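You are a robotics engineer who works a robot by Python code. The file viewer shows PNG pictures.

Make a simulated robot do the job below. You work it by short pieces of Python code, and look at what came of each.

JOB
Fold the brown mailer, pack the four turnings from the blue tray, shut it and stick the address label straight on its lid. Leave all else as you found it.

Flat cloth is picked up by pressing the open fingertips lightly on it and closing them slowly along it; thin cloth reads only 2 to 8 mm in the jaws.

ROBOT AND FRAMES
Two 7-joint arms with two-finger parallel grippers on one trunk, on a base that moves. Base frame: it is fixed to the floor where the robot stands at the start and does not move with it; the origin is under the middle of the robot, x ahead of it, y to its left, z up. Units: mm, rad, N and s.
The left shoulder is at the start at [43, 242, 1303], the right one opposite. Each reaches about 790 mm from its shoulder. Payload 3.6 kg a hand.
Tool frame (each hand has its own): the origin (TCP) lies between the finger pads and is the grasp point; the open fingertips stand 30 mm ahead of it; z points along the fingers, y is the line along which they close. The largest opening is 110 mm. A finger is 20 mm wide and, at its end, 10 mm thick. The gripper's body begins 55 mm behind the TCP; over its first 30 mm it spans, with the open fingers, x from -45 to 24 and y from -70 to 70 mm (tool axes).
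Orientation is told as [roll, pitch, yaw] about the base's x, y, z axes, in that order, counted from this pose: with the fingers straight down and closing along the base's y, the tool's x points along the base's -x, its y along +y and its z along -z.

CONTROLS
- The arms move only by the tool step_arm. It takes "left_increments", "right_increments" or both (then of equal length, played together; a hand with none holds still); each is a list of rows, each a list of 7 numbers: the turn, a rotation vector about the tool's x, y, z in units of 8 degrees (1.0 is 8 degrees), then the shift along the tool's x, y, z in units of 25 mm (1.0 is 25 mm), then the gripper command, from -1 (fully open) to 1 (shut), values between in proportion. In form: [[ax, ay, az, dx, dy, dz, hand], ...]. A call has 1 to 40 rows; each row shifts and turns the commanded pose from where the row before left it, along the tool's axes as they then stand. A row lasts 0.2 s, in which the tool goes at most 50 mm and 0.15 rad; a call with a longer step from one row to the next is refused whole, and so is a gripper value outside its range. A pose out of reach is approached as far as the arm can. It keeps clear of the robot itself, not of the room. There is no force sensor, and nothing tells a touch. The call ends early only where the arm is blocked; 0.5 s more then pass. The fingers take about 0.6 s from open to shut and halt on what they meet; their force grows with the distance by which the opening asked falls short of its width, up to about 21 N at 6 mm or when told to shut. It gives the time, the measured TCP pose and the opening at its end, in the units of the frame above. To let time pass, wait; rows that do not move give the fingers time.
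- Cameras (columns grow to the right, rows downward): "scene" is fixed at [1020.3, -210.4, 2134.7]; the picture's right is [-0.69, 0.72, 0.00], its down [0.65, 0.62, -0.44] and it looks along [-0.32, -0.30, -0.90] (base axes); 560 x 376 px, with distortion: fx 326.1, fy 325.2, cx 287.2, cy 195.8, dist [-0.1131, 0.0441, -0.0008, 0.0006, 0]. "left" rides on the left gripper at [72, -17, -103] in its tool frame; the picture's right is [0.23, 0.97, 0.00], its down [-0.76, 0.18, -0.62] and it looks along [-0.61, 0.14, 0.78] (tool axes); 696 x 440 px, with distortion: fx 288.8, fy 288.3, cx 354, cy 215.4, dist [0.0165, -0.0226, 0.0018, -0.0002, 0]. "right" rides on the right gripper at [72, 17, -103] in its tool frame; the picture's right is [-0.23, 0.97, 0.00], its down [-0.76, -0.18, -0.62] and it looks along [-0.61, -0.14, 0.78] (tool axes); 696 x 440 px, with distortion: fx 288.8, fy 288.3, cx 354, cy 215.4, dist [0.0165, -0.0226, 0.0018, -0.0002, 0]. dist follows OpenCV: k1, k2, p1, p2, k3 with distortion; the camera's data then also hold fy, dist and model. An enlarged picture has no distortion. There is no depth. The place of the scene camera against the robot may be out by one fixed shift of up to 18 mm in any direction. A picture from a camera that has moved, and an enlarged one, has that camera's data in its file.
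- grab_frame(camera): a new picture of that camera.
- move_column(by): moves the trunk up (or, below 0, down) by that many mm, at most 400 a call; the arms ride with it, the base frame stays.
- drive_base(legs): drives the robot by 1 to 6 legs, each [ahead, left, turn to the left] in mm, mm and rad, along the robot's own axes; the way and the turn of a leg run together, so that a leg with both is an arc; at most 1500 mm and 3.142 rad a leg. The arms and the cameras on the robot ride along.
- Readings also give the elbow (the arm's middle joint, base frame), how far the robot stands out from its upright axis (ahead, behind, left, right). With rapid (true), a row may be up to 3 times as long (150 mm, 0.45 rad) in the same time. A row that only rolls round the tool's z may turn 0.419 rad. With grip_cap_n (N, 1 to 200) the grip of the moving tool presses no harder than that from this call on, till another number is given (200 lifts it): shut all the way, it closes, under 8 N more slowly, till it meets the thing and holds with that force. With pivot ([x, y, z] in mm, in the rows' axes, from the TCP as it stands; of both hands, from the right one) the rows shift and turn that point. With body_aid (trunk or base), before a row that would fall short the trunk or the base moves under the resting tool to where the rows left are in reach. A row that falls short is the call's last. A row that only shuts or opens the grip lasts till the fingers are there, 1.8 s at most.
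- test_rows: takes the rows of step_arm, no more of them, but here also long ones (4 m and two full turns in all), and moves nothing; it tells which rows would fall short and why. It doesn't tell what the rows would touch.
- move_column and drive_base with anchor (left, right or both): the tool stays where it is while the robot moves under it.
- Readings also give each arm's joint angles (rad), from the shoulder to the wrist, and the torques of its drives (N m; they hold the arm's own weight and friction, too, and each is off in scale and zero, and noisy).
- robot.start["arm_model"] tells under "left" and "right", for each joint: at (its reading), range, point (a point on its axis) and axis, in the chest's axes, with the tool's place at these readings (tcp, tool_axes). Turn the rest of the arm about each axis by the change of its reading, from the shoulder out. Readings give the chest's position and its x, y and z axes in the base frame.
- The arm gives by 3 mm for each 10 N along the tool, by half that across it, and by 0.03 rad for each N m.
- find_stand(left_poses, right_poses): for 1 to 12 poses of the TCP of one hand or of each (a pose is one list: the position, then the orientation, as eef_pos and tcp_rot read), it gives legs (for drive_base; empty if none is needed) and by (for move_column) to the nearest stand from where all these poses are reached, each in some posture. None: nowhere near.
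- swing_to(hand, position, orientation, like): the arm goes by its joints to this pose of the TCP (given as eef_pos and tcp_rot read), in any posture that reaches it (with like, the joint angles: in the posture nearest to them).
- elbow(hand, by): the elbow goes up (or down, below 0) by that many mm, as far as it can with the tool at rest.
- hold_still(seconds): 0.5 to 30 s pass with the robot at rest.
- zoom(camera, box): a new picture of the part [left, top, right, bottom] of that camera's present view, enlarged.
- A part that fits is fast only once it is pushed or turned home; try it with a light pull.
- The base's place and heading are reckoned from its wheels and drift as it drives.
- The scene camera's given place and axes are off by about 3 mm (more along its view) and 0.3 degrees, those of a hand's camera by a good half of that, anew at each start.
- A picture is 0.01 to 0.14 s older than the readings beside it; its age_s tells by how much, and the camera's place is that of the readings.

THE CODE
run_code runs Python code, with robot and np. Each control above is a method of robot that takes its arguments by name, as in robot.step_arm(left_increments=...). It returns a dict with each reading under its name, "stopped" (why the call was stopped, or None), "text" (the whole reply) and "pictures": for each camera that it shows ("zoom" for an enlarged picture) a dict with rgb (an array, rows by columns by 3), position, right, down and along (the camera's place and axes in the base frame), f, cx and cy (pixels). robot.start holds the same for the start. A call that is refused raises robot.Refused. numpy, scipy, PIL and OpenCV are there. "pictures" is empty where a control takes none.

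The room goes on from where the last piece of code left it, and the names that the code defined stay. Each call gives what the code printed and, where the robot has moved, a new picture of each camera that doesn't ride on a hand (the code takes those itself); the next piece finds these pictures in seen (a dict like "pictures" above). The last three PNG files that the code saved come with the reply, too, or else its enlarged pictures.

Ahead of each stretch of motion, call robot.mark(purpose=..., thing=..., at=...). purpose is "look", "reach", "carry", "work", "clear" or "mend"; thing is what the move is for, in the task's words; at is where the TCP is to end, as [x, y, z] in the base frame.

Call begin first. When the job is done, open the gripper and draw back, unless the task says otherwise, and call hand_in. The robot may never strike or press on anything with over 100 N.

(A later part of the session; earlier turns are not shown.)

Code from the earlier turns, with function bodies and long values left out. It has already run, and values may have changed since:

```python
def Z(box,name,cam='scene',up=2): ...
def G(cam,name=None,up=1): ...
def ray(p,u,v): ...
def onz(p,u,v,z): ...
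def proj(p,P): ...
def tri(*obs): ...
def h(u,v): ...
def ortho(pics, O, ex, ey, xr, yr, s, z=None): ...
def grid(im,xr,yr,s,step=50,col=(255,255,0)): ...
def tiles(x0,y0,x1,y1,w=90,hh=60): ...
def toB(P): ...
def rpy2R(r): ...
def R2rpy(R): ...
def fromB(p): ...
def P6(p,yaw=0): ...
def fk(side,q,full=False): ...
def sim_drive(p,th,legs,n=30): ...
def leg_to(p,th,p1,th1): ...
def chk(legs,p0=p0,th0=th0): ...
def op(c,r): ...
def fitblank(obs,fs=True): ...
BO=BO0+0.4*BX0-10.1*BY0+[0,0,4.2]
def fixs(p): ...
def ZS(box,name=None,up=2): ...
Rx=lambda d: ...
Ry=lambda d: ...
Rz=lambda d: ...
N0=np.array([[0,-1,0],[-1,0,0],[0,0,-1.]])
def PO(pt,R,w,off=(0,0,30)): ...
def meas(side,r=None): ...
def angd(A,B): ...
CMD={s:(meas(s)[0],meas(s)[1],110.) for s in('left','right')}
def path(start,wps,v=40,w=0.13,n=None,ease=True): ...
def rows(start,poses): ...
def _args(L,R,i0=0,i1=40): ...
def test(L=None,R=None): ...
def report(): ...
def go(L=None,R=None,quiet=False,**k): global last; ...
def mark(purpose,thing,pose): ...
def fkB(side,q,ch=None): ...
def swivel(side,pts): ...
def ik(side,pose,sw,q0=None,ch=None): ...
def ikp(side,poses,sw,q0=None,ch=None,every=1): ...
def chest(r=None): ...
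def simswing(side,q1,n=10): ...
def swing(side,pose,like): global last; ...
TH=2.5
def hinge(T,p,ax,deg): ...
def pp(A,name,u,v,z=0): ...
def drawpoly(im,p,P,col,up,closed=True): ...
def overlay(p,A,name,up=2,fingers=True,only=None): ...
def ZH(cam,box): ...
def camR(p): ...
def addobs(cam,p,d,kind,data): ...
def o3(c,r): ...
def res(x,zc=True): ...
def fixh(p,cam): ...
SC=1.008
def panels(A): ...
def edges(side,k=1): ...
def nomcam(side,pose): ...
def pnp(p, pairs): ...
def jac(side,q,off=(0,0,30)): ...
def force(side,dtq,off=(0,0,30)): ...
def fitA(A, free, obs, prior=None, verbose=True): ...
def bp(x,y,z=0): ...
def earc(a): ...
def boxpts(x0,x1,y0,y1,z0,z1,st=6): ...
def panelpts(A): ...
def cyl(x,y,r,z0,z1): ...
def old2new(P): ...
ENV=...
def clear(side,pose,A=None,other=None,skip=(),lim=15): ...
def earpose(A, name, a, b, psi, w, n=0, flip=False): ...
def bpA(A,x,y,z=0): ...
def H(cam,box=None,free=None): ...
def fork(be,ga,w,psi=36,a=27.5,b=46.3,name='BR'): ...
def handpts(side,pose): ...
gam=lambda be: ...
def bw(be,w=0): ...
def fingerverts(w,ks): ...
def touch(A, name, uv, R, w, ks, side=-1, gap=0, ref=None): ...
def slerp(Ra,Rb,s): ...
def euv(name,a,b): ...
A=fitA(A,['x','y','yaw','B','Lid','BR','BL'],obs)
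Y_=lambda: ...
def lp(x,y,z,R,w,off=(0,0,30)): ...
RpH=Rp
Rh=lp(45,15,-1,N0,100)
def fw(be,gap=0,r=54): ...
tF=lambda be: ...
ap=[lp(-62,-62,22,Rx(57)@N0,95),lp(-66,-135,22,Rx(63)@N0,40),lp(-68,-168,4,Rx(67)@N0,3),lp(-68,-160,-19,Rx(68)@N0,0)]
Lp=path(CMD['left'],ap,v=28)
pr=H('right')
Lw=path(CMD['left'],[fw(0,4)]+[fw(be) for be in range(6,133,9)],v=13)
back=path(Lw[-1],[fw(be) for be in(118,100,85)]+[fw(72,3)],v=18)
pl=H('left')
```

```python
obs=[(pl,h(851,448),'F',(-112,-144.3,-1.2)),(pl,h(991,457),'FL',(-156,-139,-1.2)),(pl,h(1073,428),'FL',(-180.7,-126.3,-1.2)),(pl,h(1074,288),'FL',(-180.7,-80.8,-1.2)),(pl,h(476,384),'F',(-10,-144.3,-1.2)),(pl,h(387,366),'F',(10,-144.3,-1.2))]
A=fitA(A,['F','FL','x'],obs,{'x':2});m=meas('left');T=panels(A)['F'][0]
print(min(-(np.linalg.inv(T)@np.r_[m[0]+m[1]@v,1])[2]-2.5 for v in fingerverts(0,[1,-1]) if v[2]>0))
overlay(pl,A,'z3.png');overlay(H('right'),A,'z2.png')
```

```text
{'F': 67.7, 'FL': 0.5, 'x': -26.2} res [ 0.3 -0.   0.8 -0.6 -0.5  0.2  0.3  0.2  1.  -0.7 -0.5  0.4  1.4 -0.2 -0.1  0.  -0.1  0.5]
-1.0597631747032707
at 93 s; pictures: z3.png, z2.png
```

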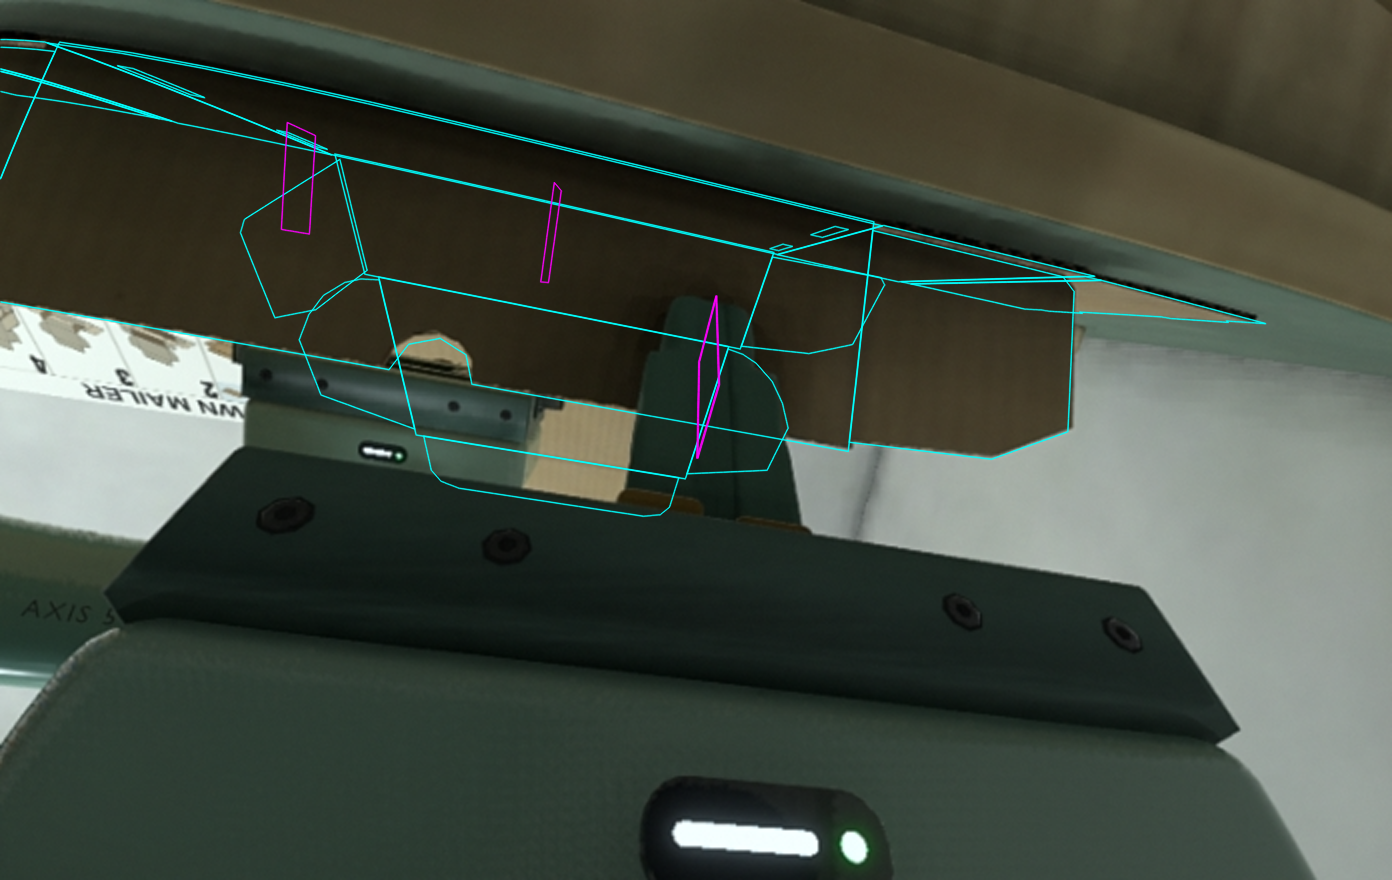

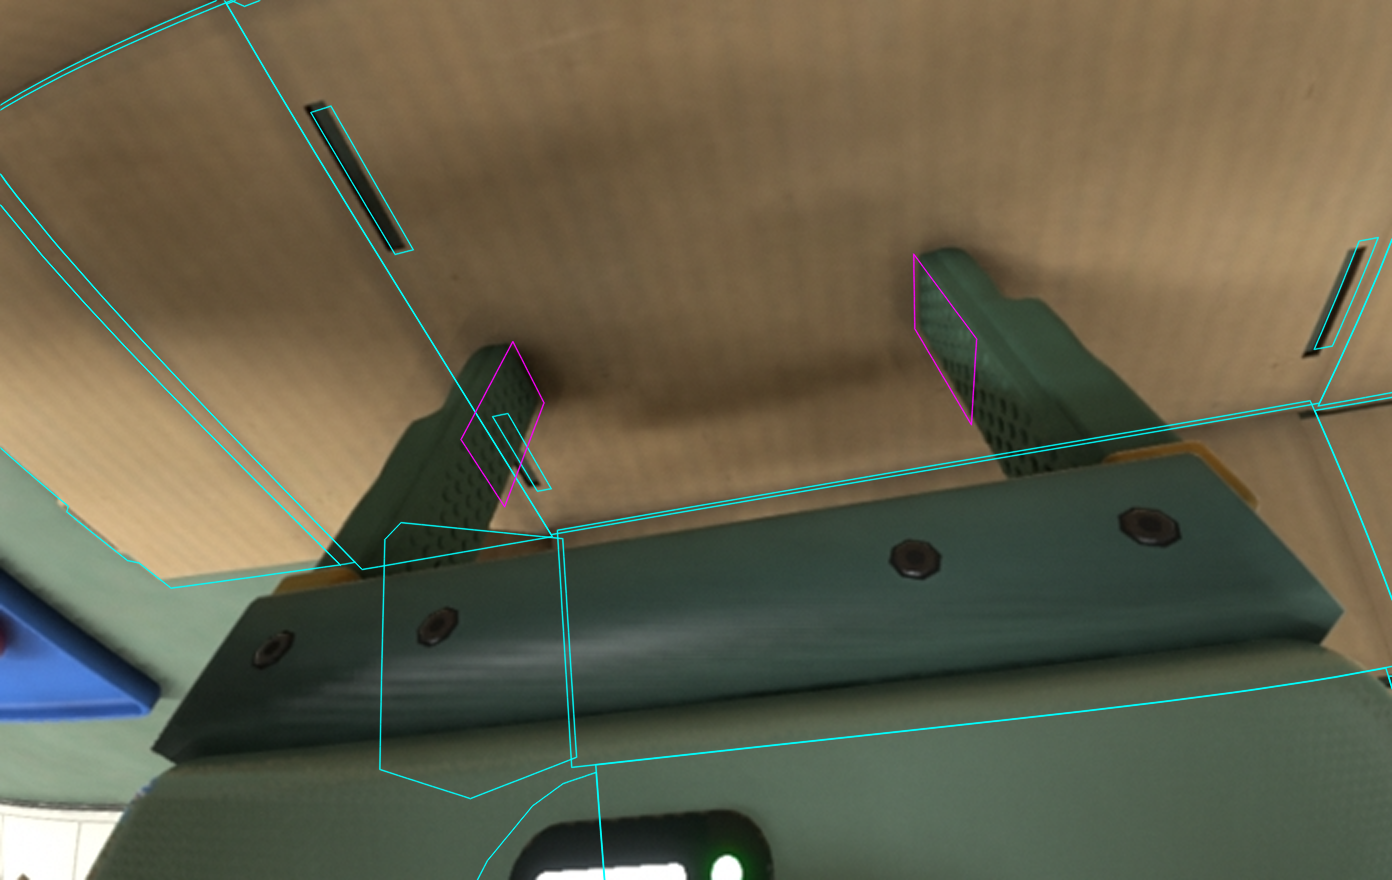

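```python
A.update(x=-24.5,y=-59,yaw=3.4,F=64)
def ori(t,lean,yaw=0): return Y_()@Ry(lean)@Rx(t)@Rz(yaw)@N0
def stick(B,name,a,b,R,gap=0): return touch(B,name,euv(name,a,b),R,0,[-1,1],gap=gap,ref=(0,0,30))
def FLp(ga,gap=0):
    B={**A,'F':float(np.interp(ga,[0,40,100,145],[64,69,64,58])),'FL':ga}
    return stick(B,'FL',float(np.interp(ga,[0,145],[50,48])),float(np.interp(ga,[0,90],[27,22])),ori(float(np.interp(ga,[0,60,145],[42,28,20])),-14),gap),B
def BLp(ga,gap=0):
    B={**A,'FL':80,'B':float(np.interp(ga,[0,40,100,145],[55,60,56,52])),'BL':ga}
    return stick(B,'BL',float(np.interp(ga,[0,145],[52,48])),float(np.interp(ga,[0,90],[27,20])),ori(float(np.interp(ga,[-5,60,130],[-8,4,20])),float(np.interp(ga,[0,100],[-46,-32]))),gap),B
Rh=meas('right')
def show(items,skip):
    for lab,(p,B) in items: print(lab,np.round(p[0]),clear('left',p,B,Rh,skip=skip,lim=9))
show([(g,FLp(g)) for g in(0,20,45,70,95,120,145)],('f+:FL','f-:FL'))
show([(g,BLp(g)) for g in(-4,20,45,70,95,120,145)],('f+:BL','f-:BL'))
L1=path(CMD['left'],[lp(-105,-122,36,Rx(56)@N0,0),FLp(0,10)[0]],v=25);L2=path(L1[-1],[FLp(g)[0] for g in range(0,146,12)]+[FLp(146)[0]],v=14)
L3=path(L2[-1],[FLp(g)[0] for g in(125,100,75)]+[FLp(58,3)[0]],v=20)
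for p in L1: print(clear('left',p,A,Rh,lim=6),end=' ')
test(L1+L2+L3);ikp('left',L1+L2+L3,50,every=8)
```

```text
0 [-186. -186.   39.] []
20 [-188. -168.   47.] []
45 [-184. -145.   55.] []
70 [-169. -127.   62.] []
95 [-149. -118.   66.] []
120 [-129. -118.   68.] []
145 [-109. -127.   65.] []
-4 [-215.   49.   23.] ['f+-table -1.8', 'f--table 5.4']
20 [-218.   21.   41.] []
45 [-207.   -6.   54.] []
70 [-187.  -22.   63.] []
95 [-161.  -29.   67.] []
120 [-138.  -26.   66.] []
145 [-120.  -14.   58.] []
['f+-F 4', 'f--F 4'] [] [] [] [] [] [] TEST 27 rows: every row is in reach
0 [ 0.7   0.84 -2.43  2.3  -0.08 -2.41  3.  ] err 0.1 sw -43 elbow [-320. -242.  247.]
8 [-0.78 -0.03  0.51  2.35  1.2  -1.21 -0.13] err 0.0 sw 50 elbow [ -78. -555.  212.]
16 [-0.51  0.6   0.02  2.45  1.03 -1.56  0.93] err 0.0 sw 50 elbow [-259. -467.  206.]
24 [-0.62  0.44  0.24  2.41  1.07 -1.46  0.62] err 0.0 sw 50 elbow [-219. -504.  204.]
26 [-0.66  0.37  0.31  2.4   1.1  -1.42  0.5 ] err 0.0 sw 50 elbow [-199. -517.  204.]
at 93 s; pictures: scene
```

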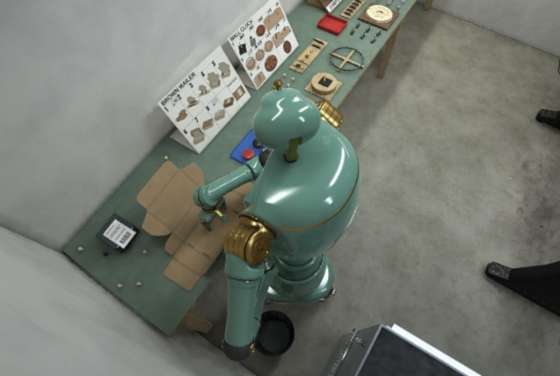

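```python
import inspect
print(A)
report()
z=ZS([130,150,260,290]);overlay(z,A,'z1.png')
p=H('left');overlay(p,A,'z2.png')
p2=H('right');overlay(p2,A,'z3.png')
for nm,L in(('L1',L1),('L2',L2),('L3',L3)):
    print(nm,len(L))
    for q in L: print('  ',np.round(q[0]+q[1][:,2]*30,1),np.round(q[1][:,2],2),np.round(q[1][:,1],2),q[2])
```

```text
{'x': -24.5, 'y': -59, 'yaw': 3.4, 'F': 64, 'B': 54.89280736583391, 'FR': 0, 'FL': 0.45937150523804066, 'BR': 80.78652178318958, 'BL': -3.5787427876857185, 'SR': 0, 'SL': 0, 'TR': 0, 'TL': 0, 'IR': 0, 'IL': 0, 'Lid': -0.3124361522966581, 'LR': 0, 'LL': 0, 'Tuck': 0}
left tcp [ -84.9 -190.1   52.1] tip [ -86.6 -163.    39.3] err [-1.4  0.1 -0.2] rot err [ 0.2  0.2 -0.2] w 0.2 / 0.0 elbow [-320. -440.  256.]
   q [-0.443, 0.955, -1.082, 2.272, -0.906, -1.422, 2.183] tq [-2.08, 5.02, -0.1, 5.34, -0.84, -0.55, 0.1]
right tcp [ 18.4 -42.5  28.4] tip [ 18.4 -42.3  -1.6] err [-3.1  0.7  6.9] rot err [ 0.3 -0.  -0.1] w 100.9 / 100.0 elbow [ 288. -138.  185.]
   q [0.602, -0.204, -1.124, 1.367, 1.189, -2.213, 1.99] tq [3.58, -1.75, 0.67, 0.24, 0.04, -0.04, -0.34]
t 93.4 stopped None chest [ 150.7 -338.5  439.3]
L1 7
   [ -93.8 -171.4   38.7] [-0.06  0.89 -0.46] [-1.   -0.06  0.  ] 0.0
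   [-111.2 -184.    37.1] [-0.05  0.85 -0.52] [-1.   -0.06  0.  ] 0.0
   [-128.6 -187.4   35. ] [-0.03  0.81 -0.58] [-1.   -0.06 -0.03] 0.0
   [-145.6 -187.3   30. ] [ 0.02  0.77 -0.64] [-0.99 -0.05 -0.1 ] 0.0
   [-163.  -183.7   22.4] [ 0.08  0.73 -0.68] [-0.98 -0.05 -0.17] 0.0
   [-175.4 -177.9   16. ] [ 0.12  0.69 -0.71] [-0.97 -0.06 -0.22] 0.0
   [-180.8 -174.3   13. ] [ 0.14  0.68 -0.72] [-0.97 -0.06 -0.24] 0.0
L2 13
   [-181.1 -168.7   15.8] [ 0.14  0.68 -0.72] [-0.97 -0.06 -0.24] 0.0
   [-183.1 -158.3   20.4] [ 0.15  0.65 -0.75] [-0.97 -0.06 -0.24] 0.0
   [-183.7 -147.9   24.3] [ 0.16  0.61 -0.78] [-0.97 -0.06 -0.24] 0.0
   [-182.1 -137.3   27.5] [ 0.17  0.57 -0.8 ] [-0.97 -0.06 -0.24] 0.0
   [-177.9 -127.2   30.7] [ 0.18  0.53 -0.83] [-0.97 -0.06 -0.24] 0.0
   [-171.  -118.6   33.8] [ 0.19  0.48 -0.86] [-0.97 -0.06 -0.24] 0.0
   [-161.4 -111.6   36.6] [ 0.19  0.46 -0.87] [-0.97 -0.06 -0.24] 0.0
   [-150.  -106.9   38.6] [ 0.19  0.44 -0.87] [-0.97 -0.06 -0.24] 0.0
   [-137.8 -104.9   40.4] [ 0.2   0.42 -0.89] [-0.97 -0.06 -0.24] 0.0
   [-125.2 -106.3   41.3] [ 0.2  0.4 -0.9] [-0.97 -0.06 -0.24] 0.0
   [-113.  -110.5   40.4] [ 0.2   0.37 -0.9 ] [-0.97 -0.06 -0.24] 0.0
   [-105.3 -115.    38.5] [ 0.21  0.36 -0.91] [-0.97 -0.06 -0.24] 0.0
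   [-102.2 -117.1   37.4] [ 0.21  0.35 -0.91] [-0.97 -0.06 -0.24] 0.0
L3 7
   [-108.5 -112.7   39.5] [ 0.2   0.37 -0.91] [-0.97 -0.06 -0.24] 0.0
   [-121.9 -107.3   41.1] [ 0.2   0.39 -0.9 ] [-0.97 -0.06 -0.24] 0.0
   [-136.7 -105.    40.4] [ 0.2   0.42 -0.89] [-0.97 -0.06 -0.24] 0.0
   [-150.8 -106.9   38.7] [ 0.19  0.44 -0.88] [-0.97 -0.06 -0.24] 0.0
   [-163.6 -112.7   36.1] [ 0.19  0.47 -0.86] [-0.97 -0.06 -0.24] 0.0
   [-171.5 -118.5   33.9] [ 0.19  0.48 -0.86] [-0.97 -0.06 -0.24] 0.0
   [-174.6 -121.4   32.8] [ 0.18  0.49 -0.85] [-0.97 -0.06 -0.24] 0.0
at 93 s; pictures: z1.png, z2.png, z3.png
```

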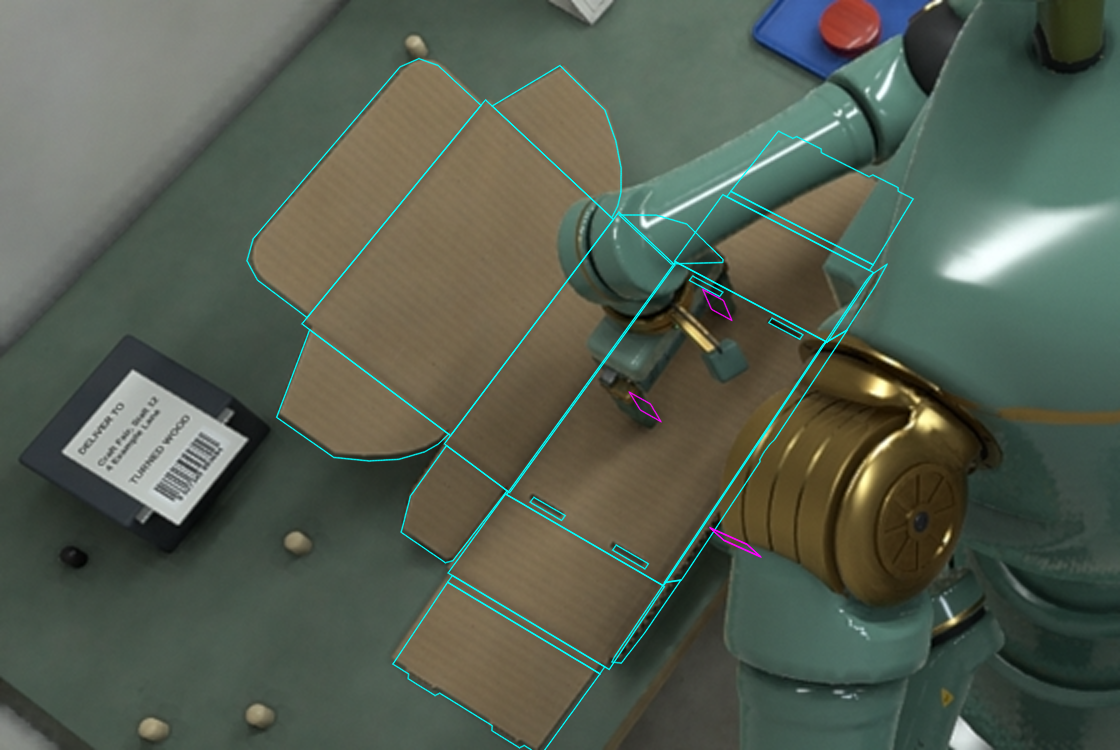

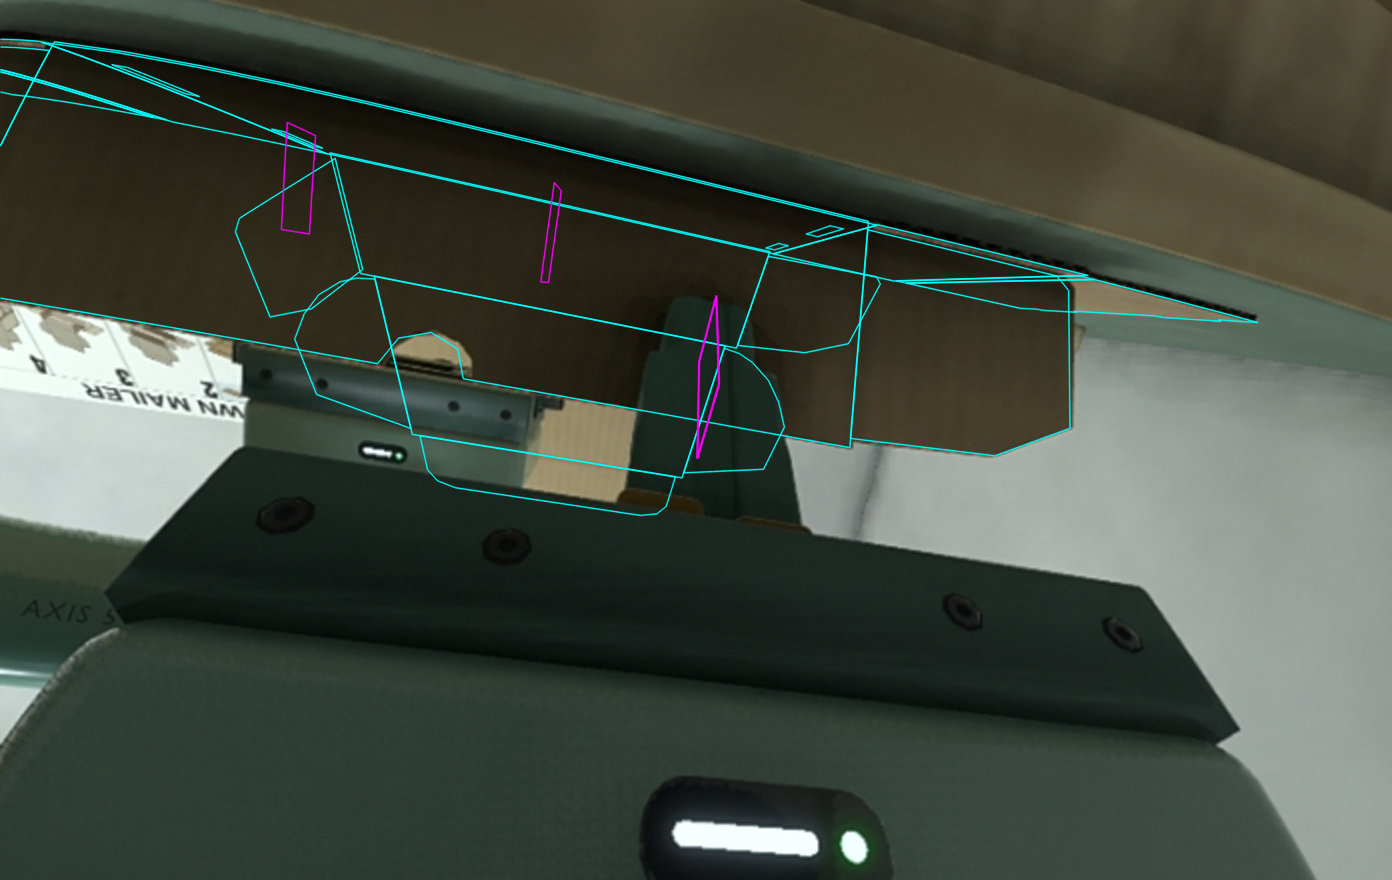

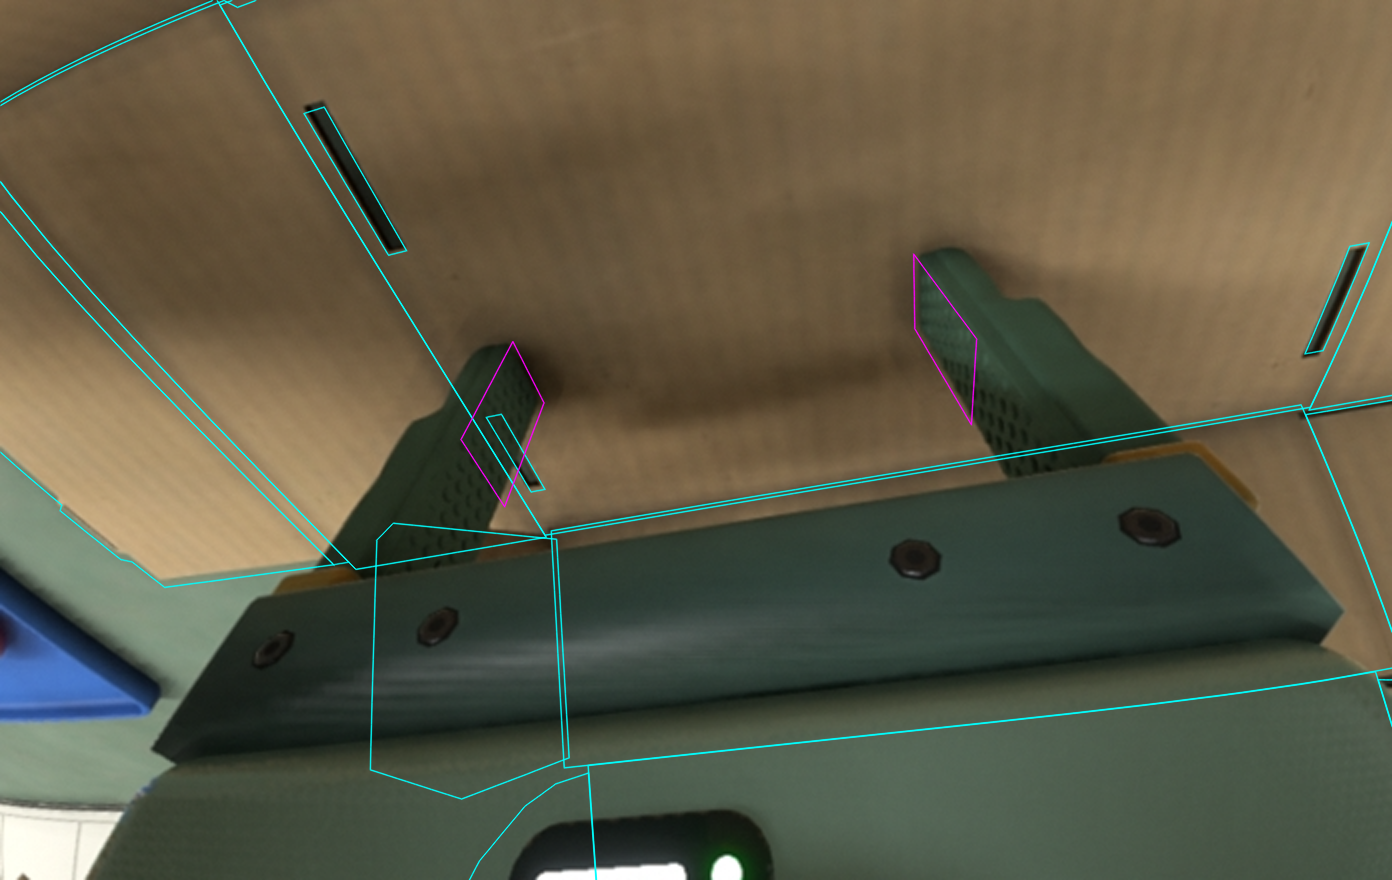

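```python
mark('reach','left front ear of the mailer',L1[-1])
go(L1)
z=ZS([130,150,260,290]);overlay(z,A,'z1.png')
p=H('left');overlay(p,A,'z2.png')
```

```text
left tcp [-186.3 -195.9   35.8] tip [-182.2 -175.5   14.2] err [-1.3 -1.2  1.1] rot err [-0.   0.1  0.2] w 0.2 / 0.0 elbow [-398. -372.  387.]
   q [-0.463, 1.489, -0.935, 2.325, -0.684, -0.93, 2.522] tq [0.18, 9.19, 0.79, 3.85, -0.46, -0.43, 0.06]
right tcp [ 18.4 -42.5  28.4] tip [ 18.4 -42.4  -1.6] err [-3.1  0.7  6.9] rot err [ 0.2 -0.  -0.1] w 100.8 / 100.0 elbow [ 288. -138.  185.]
   q [0.602, -0.204, -1.124, 1.367, 1.189, -2.213, 1.99] tq [3.79, -2.04, 0.67, 0.08, 0.06, -0.01, -0.34]
t 95.3 stopped None chest [ 150.6 -338.5  439.3]
at 95 s; pictures: scene, z1.png, z2.png
```

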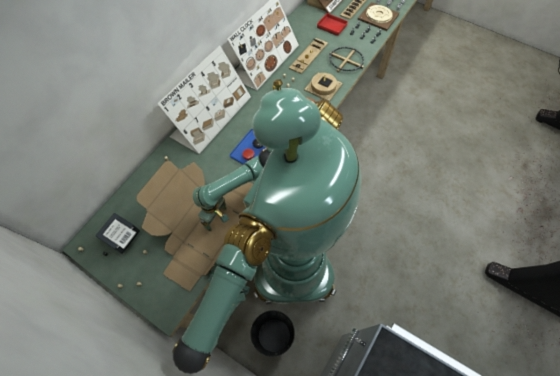

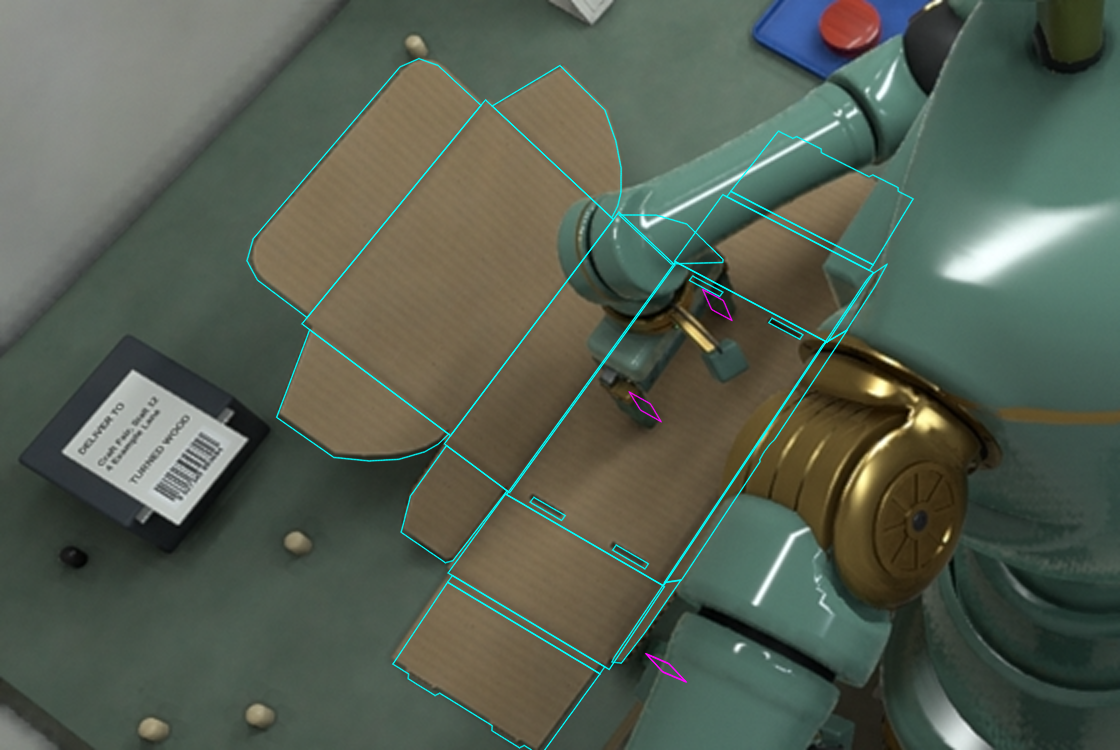

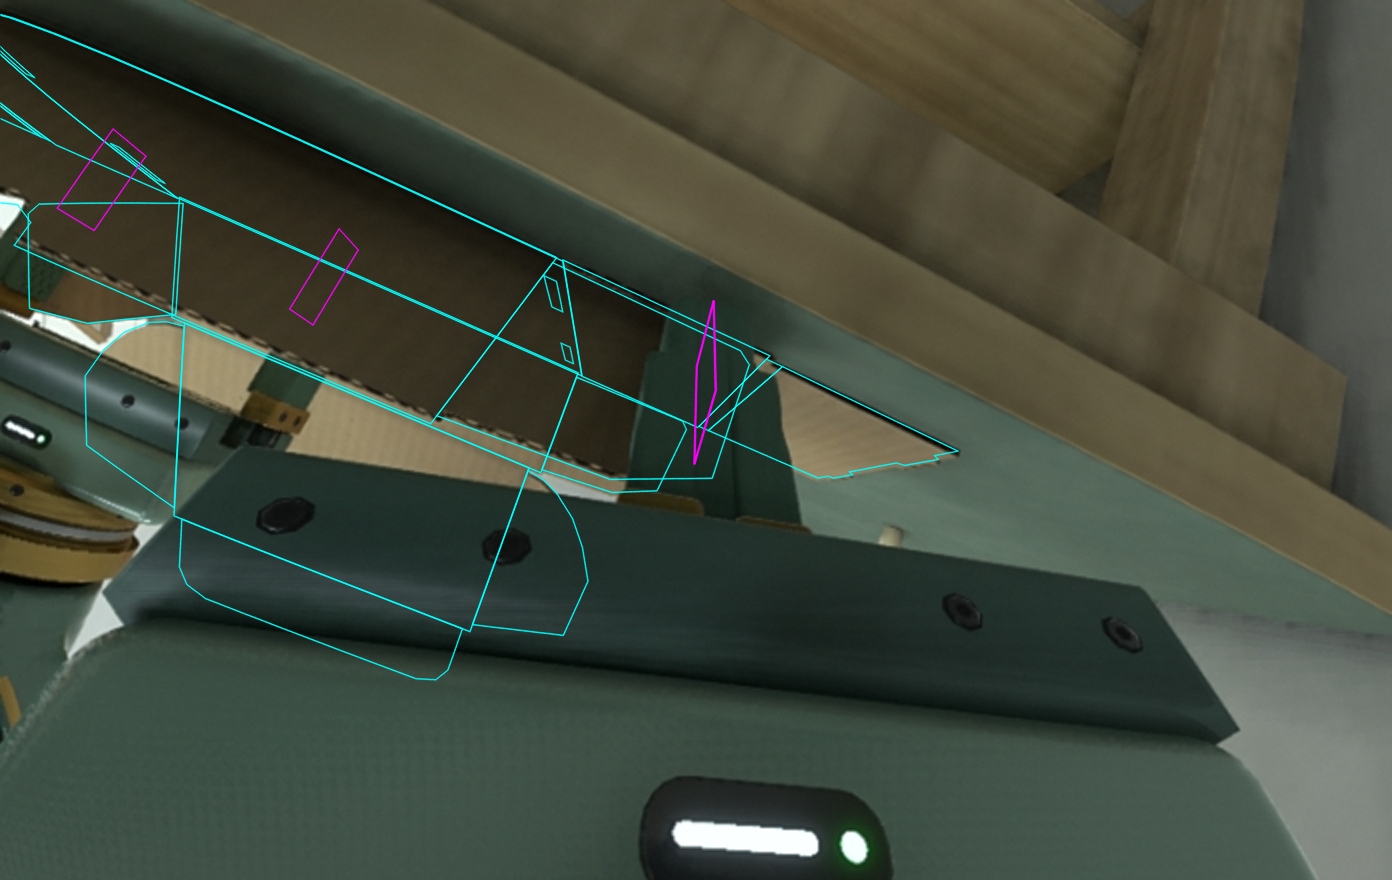

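```python
z=H('left',[0,60,400,280]);overlay(z,A,'z1.png')
print(z['rgb'].shape)
print(SC,TH)
```

```text
(441, 696, 3)
1.008 2.5
at 95 s; pictures: z1.png
```

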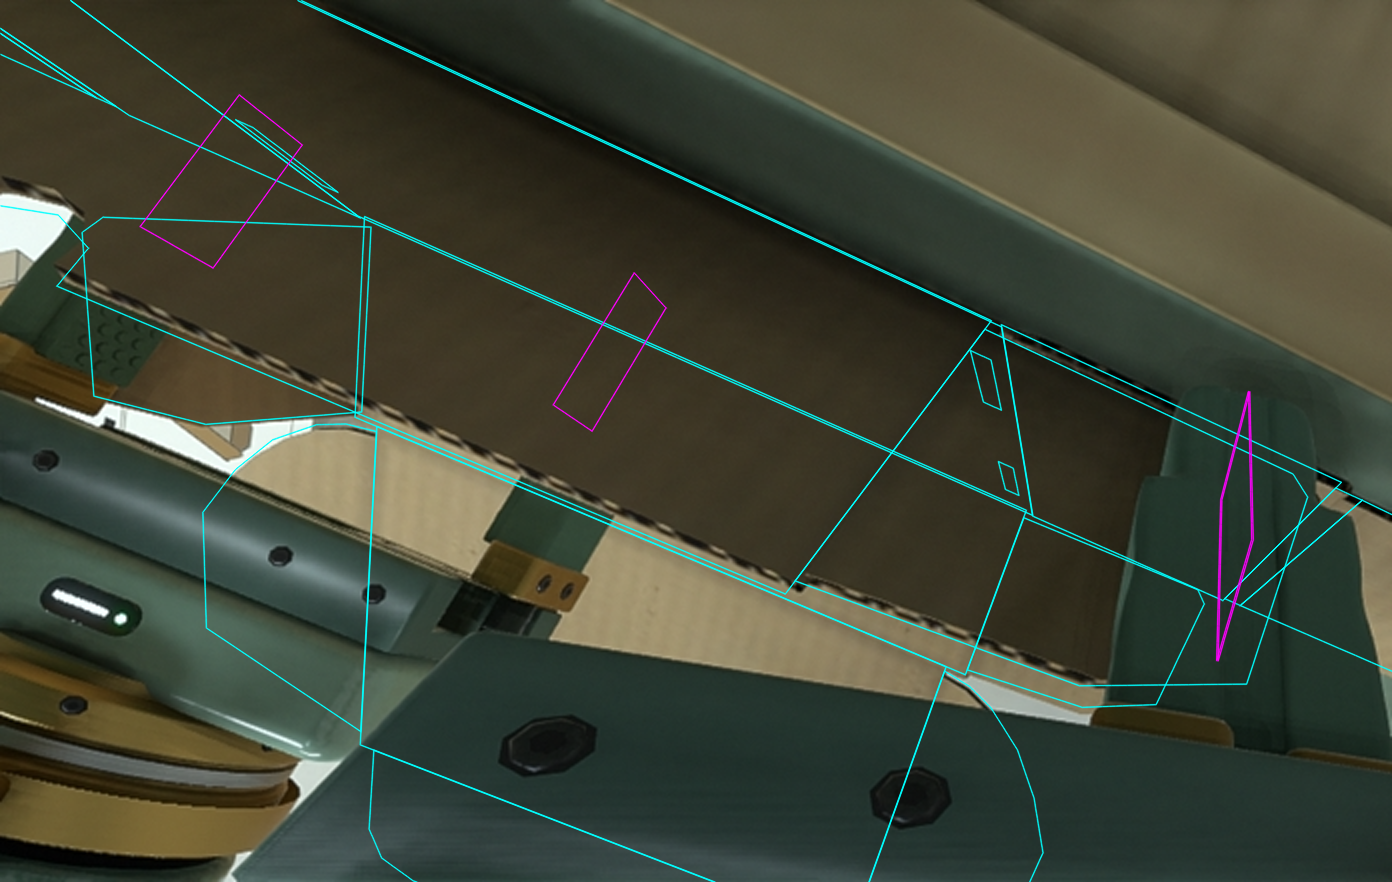

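```python
obs=[(z,h(798,591),'F',(-112,-144.3)),(z,h(57,277),'F',(-10,-144.3)),(z,h(1097,688),'FL',(-156,-139))]
B=fitA(A,['F','FL'],obs)
B=fitA(A,['F','FL','y','x'],obs,prior={'y':2,'x':2})
print(clear('left',CMD['left'],B,CMD['right']))
```

```text
{'F': 63.3, 'FL': -0.5} res [ 1.6 -0.4  0.7  0.2 -0.1  0.7  2.7  0.1 -0.1]
{'F': 62.1, 'FL': 1.3, 'y': -59.5, 'x': -26.6} res [ 0.1 -0.  -0.1 -0.1  0.1 -0.   0.6  0.  -0.1]
['f+-table 10.3', 'f+-FL 11', 'f--table 12.8', 'f--FL 10']
at 95 s; pictures: none, as the robot has not moved
```

```python
mark('work','left front ear of the mailer (fold in)',L2[-1])
go(L2)
z=ZS([130,150,260,290]);overlay(z,{**A,'F':58,'FL':146},'z1.png')
p=H('left');overlay(p,{**A,'F':58,'FL':146},'z2.png')
p2=H('right');overlay(p2,{**A,'F':58,'FL':146},'z3.png')
```

```text
left tcp [-107.5 -129.3   65. ] tip [-101.3 -118.5   37.7] err [ 0.9 -1.6  0.2] rot err [ 0.3 -0.   0.3] w 0.2 / 0.0 elbow [-381. -352.  318.]
   q [0.0, 1.248, -0.819, 2.48, 0.731, -1.187, 1.587] tq [3.01, 8.16, 2.85, 4.65, -0.17, 0.37, 0.1]
right tcp [ 18.4 -42.5  28.4] tip [ 18.4 -42.4  -1.6] err [-3.1  0.7  6.9] rot err [ 0.2 -0.  -0.1] w 100.8 / 100.0 elbow [ 288. -138.  185.]
   q [0.602, -0.204, -1.124, 1.367, 1.189, -2.213, 1.988] tq [3.77, -1.86, 0.67, 0.16, 0.05, 0.02, -0.31]
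t 98.2 stopped None chest [ 150.6 -338.5  439.4]
at 98 s; pictures: scene, z1.png, z2.png, z3.png
```

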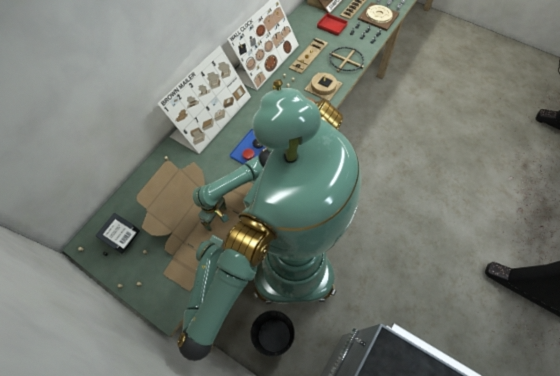

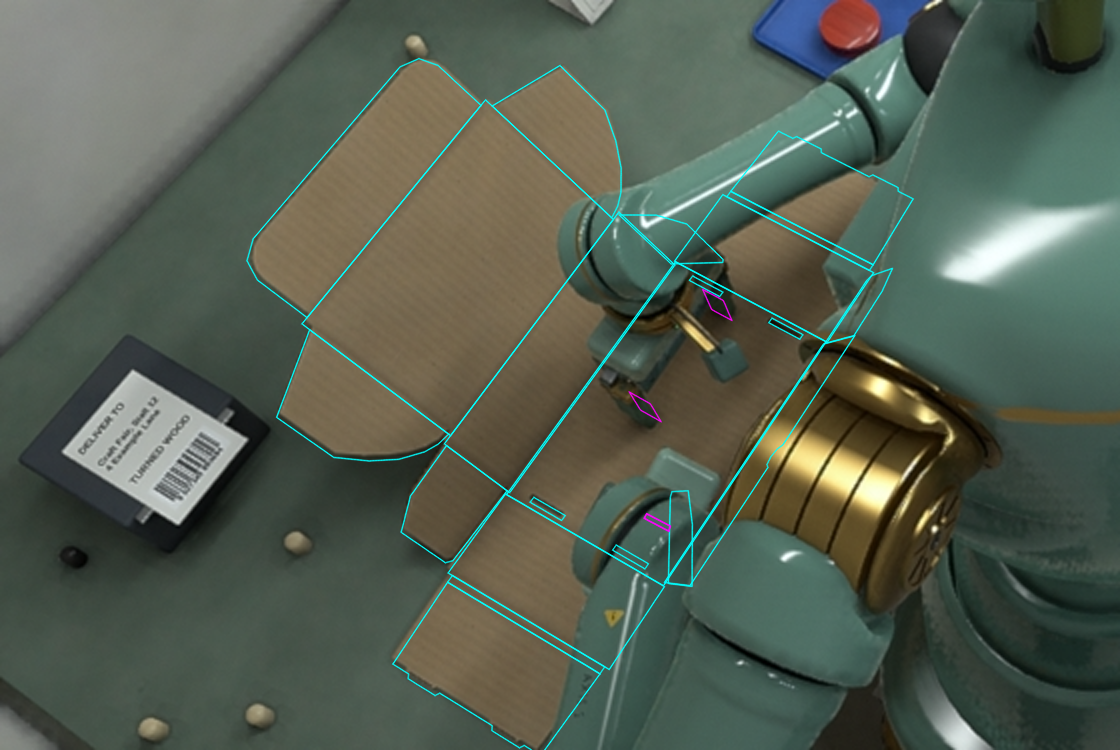

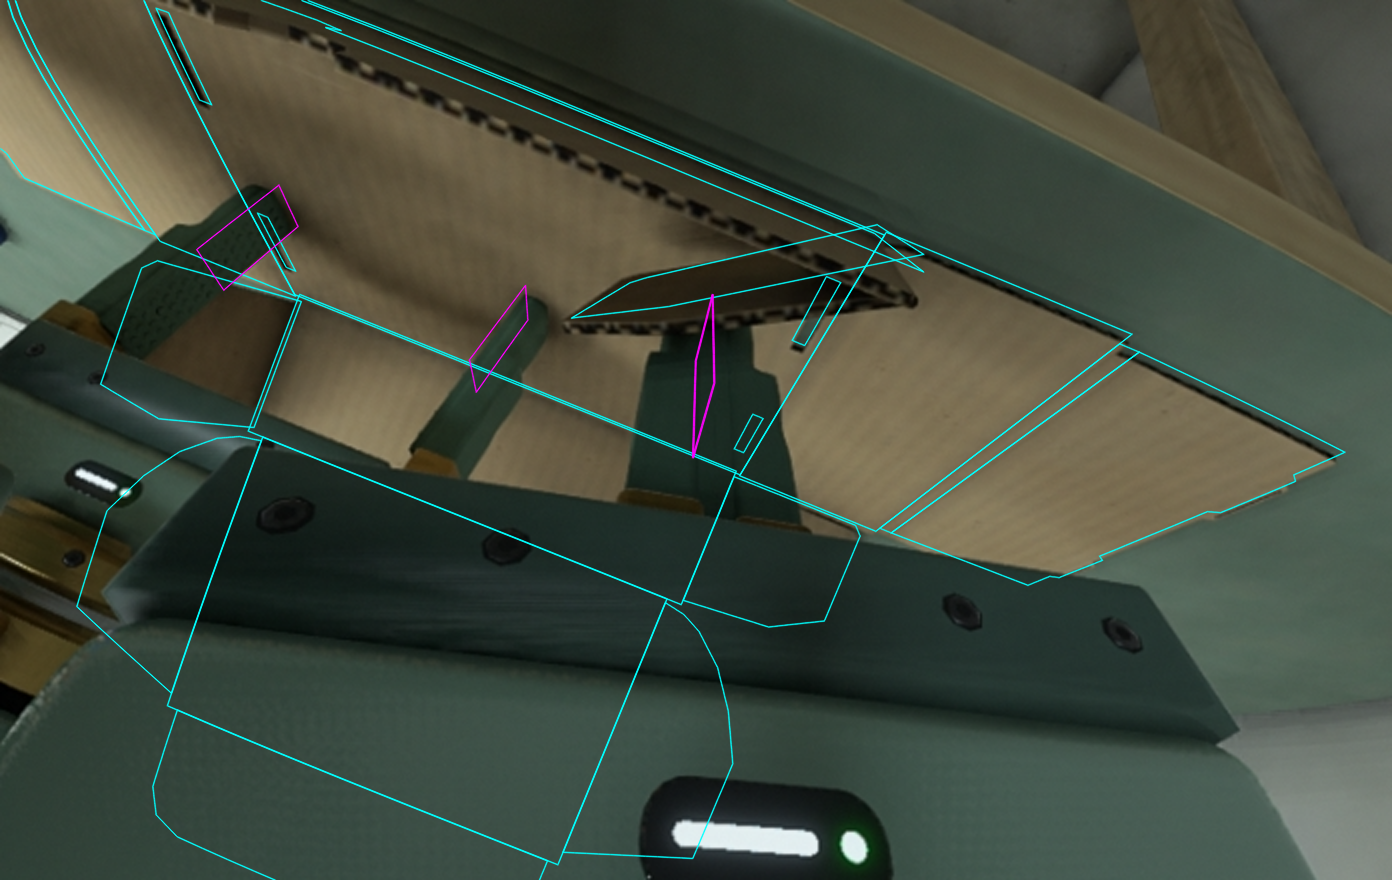

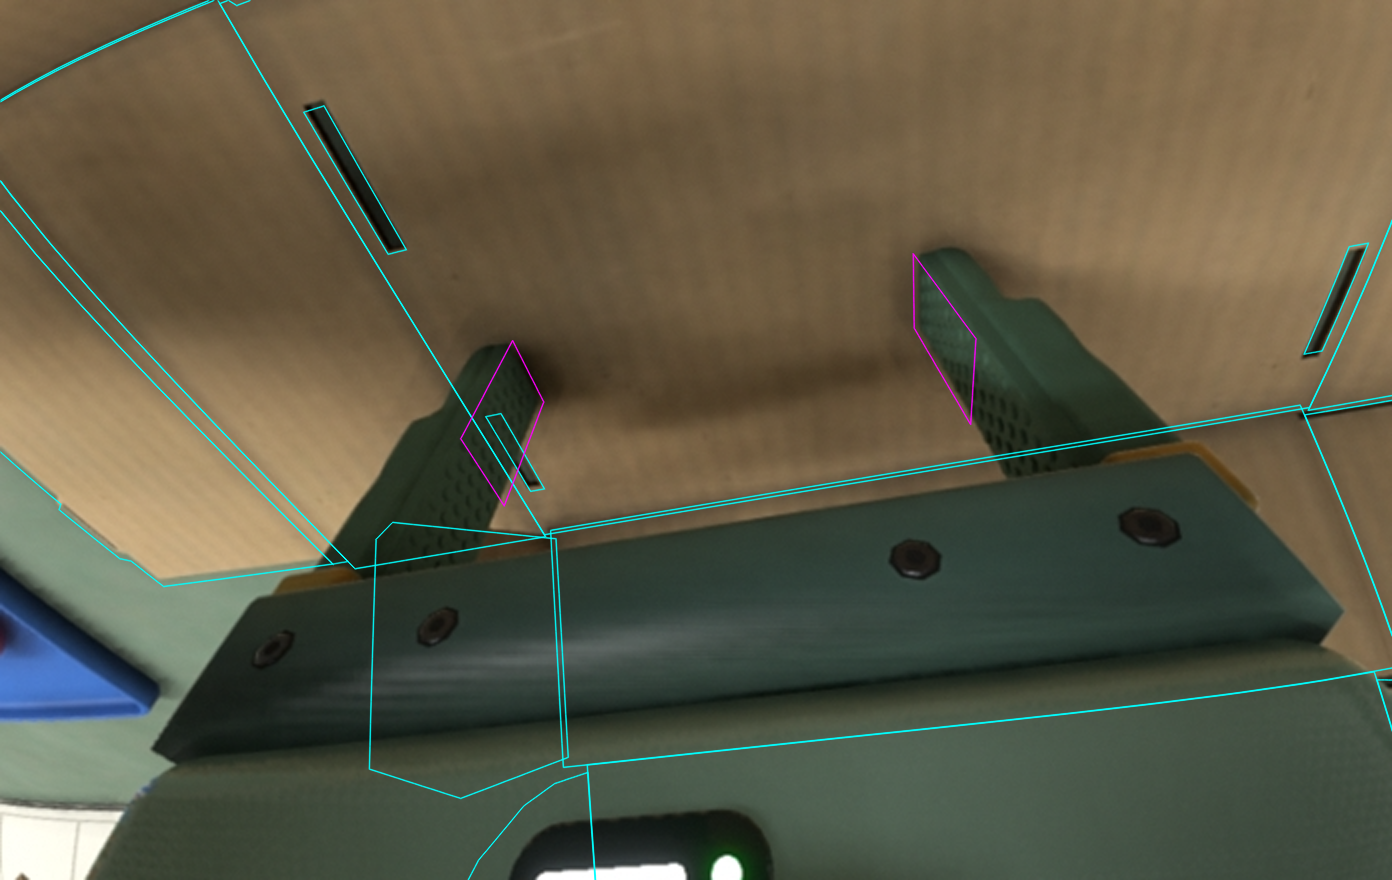

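```python
obs=[(p,h(915,303),'F',(-112,-144.3)),(p,h(335,62),'F',(-10,-144.3)),(p,h(566,326),'FL',(-180.7,-126.3)),(p,h(798,347),'floor',(-108.3,-54)),]
B=fitA({**A,'FL':146},['F','FL','x','y'],obs,prior={'x':2,'y':2})
for ga in(-8,-4,0,10,20,40,60,80,100,120,135,146):
    q,Bq=BLp(ga)
    print(ga,np.round(q[0]+q[1][:,2]*30,1),clear('left',q,{**Bq,'F':63},CMD['right'],skip=('f+:BL','f-:BL'),lim=12))
print(ENV.keys())
```

```text
{'F': 50.2, 'FL': 149.5, 'x': -25.5, 'y': -40.9} res [ 3.6  0.6 -0.9 -3.6  1.7 -2.   0.1  0.   0.   0.2 -6.8 -7. ]
-8 [-191.7   50.     0.3] ['f+-table -4.3', 'f--table 2.9']
-4 [-193.9   46.3    2.7] ['f+-table -1.8', 'f--table 5.4']
0 [-195.7   42.7    5.2] ['f+-table 0.7', 'f--table 7.9']
10 [-198.1   31.7   12.2] ['f+-table 8.2']
20 [-197.9   20.5   18.8] []
40 [-190.5   -0.1   29.3] []
60 [-177.8  -13.2   36.4] []
80 [-160.4  -20.9   41.2] []
100 [-140.2  -21.7   42.9] []
120 [-123.3  -16.5   41.8] []
135 [-111.8   -9.2   38.2] []
146 [-105.    -2.6   34.2] []
dict_keys(['tray', 'turn', 'sheet', 'peg1', 'peg2', 'disp'])
at 98 s; pictures: none, as the robot has not moved
```

```python
obs=[(p,h(915,303),'F',(-112,-144.3)),(p,h(335,62),'F',(-10,-144.3)),(p,h(566,326),'FL',(-180.7,-126.3)),(p,h(798,347),'floor',(-108.3,-24)),(p,h(1335,460),'IL',(-260.5,-67.7))]
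B=fitA({**A,'FL':146},['F','FL','x','y'],obs,prior={'x':2,'y':2})
def BLp(ga,gap=0):
    B={**A,'FL':80,'B':float(np.interp(ga,[0,40,100,145],[55,61,60,56])),'BL':ga}
    return stick(B,'BL',float(np.interp(ga,[0,145],[52,48])),float(np.interp(ga,[-5,25,90],[38,28,20])),ori(float(np.interp(ga,[-5,60,130],[-8,4,20])),float(np.interp(ga,[0,100],[-48,-30]))),gap),B
for ga,gap in((-4,6),(-4,0),(0,0),(10,0),(20,0),(40,0),(60,0),(80,0),(100,0),(120,0),(135,0),(146,0)):
    q,Bq=BLp(ga,gap)
    print(ga,np.round(q[0]+q[1][:,2]*30,1),clear('left',q,{**Bq,'F':63},CMD['right'],lim=14))
_=ikp('left',[BLp(g)[0] for g in(-4,20,60,100,146)],60)
```

```text
{'F': 60.2, 'FL': 147.6, 'x': -25.4, 'y': -56.5} res [ 0.8  0.  -0.3  0.2  0.2  0.3 -0.9 -0.3 -0.7  0.   0.3  0.3  0.1 -0.8 -0.6]
-4 [-194.2   54.    10.4] ['f+-table 5.6', 'f+-BL 11', 'f--table 13.1', 'f--BL 5']
-4 [-194.4   49.1   13.8] ['f+-table 9.1', 'f+-BL 5', 'f--BL 1']
0 [-195.9   45.7   14.5] ['f+-table 9.8', 'f+-BL 7', 'f--BL 0']
10 [-198.    34.1   18.8] ['f+-BL 9', 'f--BL 0']
20 [-197.8   22.2   22.8] ['f+-BL 10', 'f--BL 1']
40 [-190.2    0.2   31.3] ['f+-BL 8', 'f--BL 0']
60 [-177.8  -13.8   36.9] ['f+-BL 8', 'f--BL 1']
80 [-160.4  -22.9   40. ] ['f+-BL 9', 'f--BL 1']
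100 [-140.4  -24.9   40.7] ['f+-BL 8', 'f--BL 0']
120 [-123.7  -19.8   40. ] ['f+-BL 6', 'f--BL 0']
135 [-112.3  -12.5   37.1] ['f+-BL 4', 'f--BL 1']
146 [-105.3   -5.8   33.6] ['f+-BL 3', 'f--BL 1']
0 [ 0.64  0.71 -0.55  0.94  2.33 -1.97  0.41] err 0.0 sw 60 elbow [-296. -200.  245.]
1 [ 0.4   0.8  -0.37  1.27  2.22 -1.86  0.51] err 0.0 sw 60 elbow [-315. -256.  235.]
2 [ 0.07  0.84 -0.14  1.72  1.97 -1.68  0.66] err 0.0 sw 60 elbow [-323. -326.  228.]
3 [-0.09  0.83 -0.12  2.03  1.61 -1.47  0.83] err 0.0 sw 60 elbow [-319. -361.  224.]
4 [-0.06  0.82 -0.27  2.07  1.36 -1.25  0.9 ] err 0.0 sw 60 elbow [-315. -354.  219.]
at 98 s; pictures: none, as the robot has not moved
```

```python
print({k:(np.round(v.min(0)),np.round(v.max(0))) for k,v in ENV.items()})
ENV['peg3']=ENV['peg2']-ENV['peg2'].mean(0)*[1,1,0]+[-375,45,0] if abs(ENV['peg2'].mean(0)[0]+262)<10 else ENV['peg1']-ENV['peg1'].mean(0)*[1,1,0]+[-375,45,0]
A['F']=63;A['FL']=81
q0=BLp(-4,7)[0]
w1=PO((-210,-70,42),ori(18,-24),0)
w2=PO((-232,10,46),ori(2,-38),0)
w3=PO((-224,52,32),ori(-8,-46),0)
wp=[FLp(g)[0] for g in(130,110,90,70)]
LA=path(CMD['left'],wp+[w1,w2,w3,q0],v=30,w=0.11)
for q in LA: print(np.round(q[0]+q[1][:,2]*30,1),clear('left',q,A,CMD['right'],lim=12))
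test(LA)
```

```text
{'tray': (array([ 298., -100.,   -3.]), array([483., 102.,  10.])), 'turn': (array([311., -77.,   0.]), array([449.,  49.,  33.])), 'sheet': (array([232., 230.,   0.]), array([652., 339., 260.])), 'peg1': (array([122., 331.,  -3.]), array([140., 349.,  32.])), 'peg2': (array([-271.,  103.,   -3.]), array([-253.,  121.,   32.])), 'disp': (array([-315.,  195.,   -3.]), array([-200.,  330.,   60.]))}
[-113.8 -110.    40.6] ['f+-FL 2']
[-140.2 -105.3   40.2] ['f+-FL 0', 'f--FL 0']
[-164.6 -112.8   36.1] ['f--FL 12']
[-185.2 -102.8   37.9] []
[-203.1  -81.6   40.9] []
[-214.1  -61.7   42.4] []
[-222.8  -40.8   43.4] []
[-229.5  -18.5   44.5] []
[-232.2    3.2   45.6] []
[-230.5   25.    44.7] []
[-227.    46.5   37.6] ['f--BL 8']
[-219.6   53.2   27.3] ['f+-BL 12', 'f--BL 5']
[-202.8   54.7   15.5] ['f+-table 10.8', 'f--BL 6']
[-194.2   54.8    9.8] ['f+-table 5.1', 'f--BL 7']
TEST 14 rows: every row is in reach
at 98 s; pictures: scene
```

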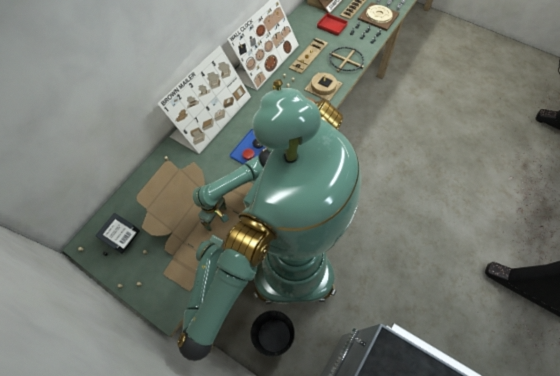

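```python
w2=PO((-238,10,46),ori(2,-38),0)
w3=PO((-230,58,34),ori(-8,-47),0)
w4=PO((-208,58,19),ori(-8,-48),0)
LA=path(CMD['left'],wp+[w1,w2,w3,w4],v=26,w=0.11)
for q in LA[-7:]: print(np.round(q[0]+q[1][:,2]*30,1),clear('left',q,A,CMD['right'],lim=14))
mark('reach','left back ear of the mailer',LA[-1])
go(LA)
z=ZS([130,150,260,290]);overlay(z,A,'z1.png')
p=H('left');overlay(p,A,'z2.png')
```

```text
[-234.1  -19.8   44.5] []
[-238.     0.9   45.5] []
[-236.9   23.    45.5] []
[-233.7   48.7   40.3] []
[-229.    58.    32.6] ['f--BL 13']
[-215.5   58.    23.5] ['f--BL 10']
[-208.   58.   19.] ['f--BL 10']
left tcp [-229.2   61.5   39. ] tip [-207.    58.6   19. ] err [1.1 0.7 0.1] rot err [-0.1  0.3 -0.1] w 0.2 / 0.0 elbow [-302. -182.  267.]
   q [0.754, 0.75, -0.756, 0.845, 2.45, -1.923, 0.332] tq [13.07, 8.37, 3.96, 2.88, 0.62, 0.2, 0.1]
right tcp [ 18.4 -42.5  28.4] tip [ 18.4 -42.4  -1.6] err [-3.1  0.7  6.9] rot err [ 0.2 -0.  -0.1] w 100.8 / 100.0 elbow [ 288. -138.  185.]
   q [0.602, -0.204, -1.124, 1.367, 1.189, -2.213, 1.988] tq [3.73, -1.4, 0.76, 0.28, 0.06, 0.0, -0.27]
t 101.7 stopped None chest [ 150.8 -338.4  439.4]
at 102 s; pictures: scene, z1.png, z2.png
```

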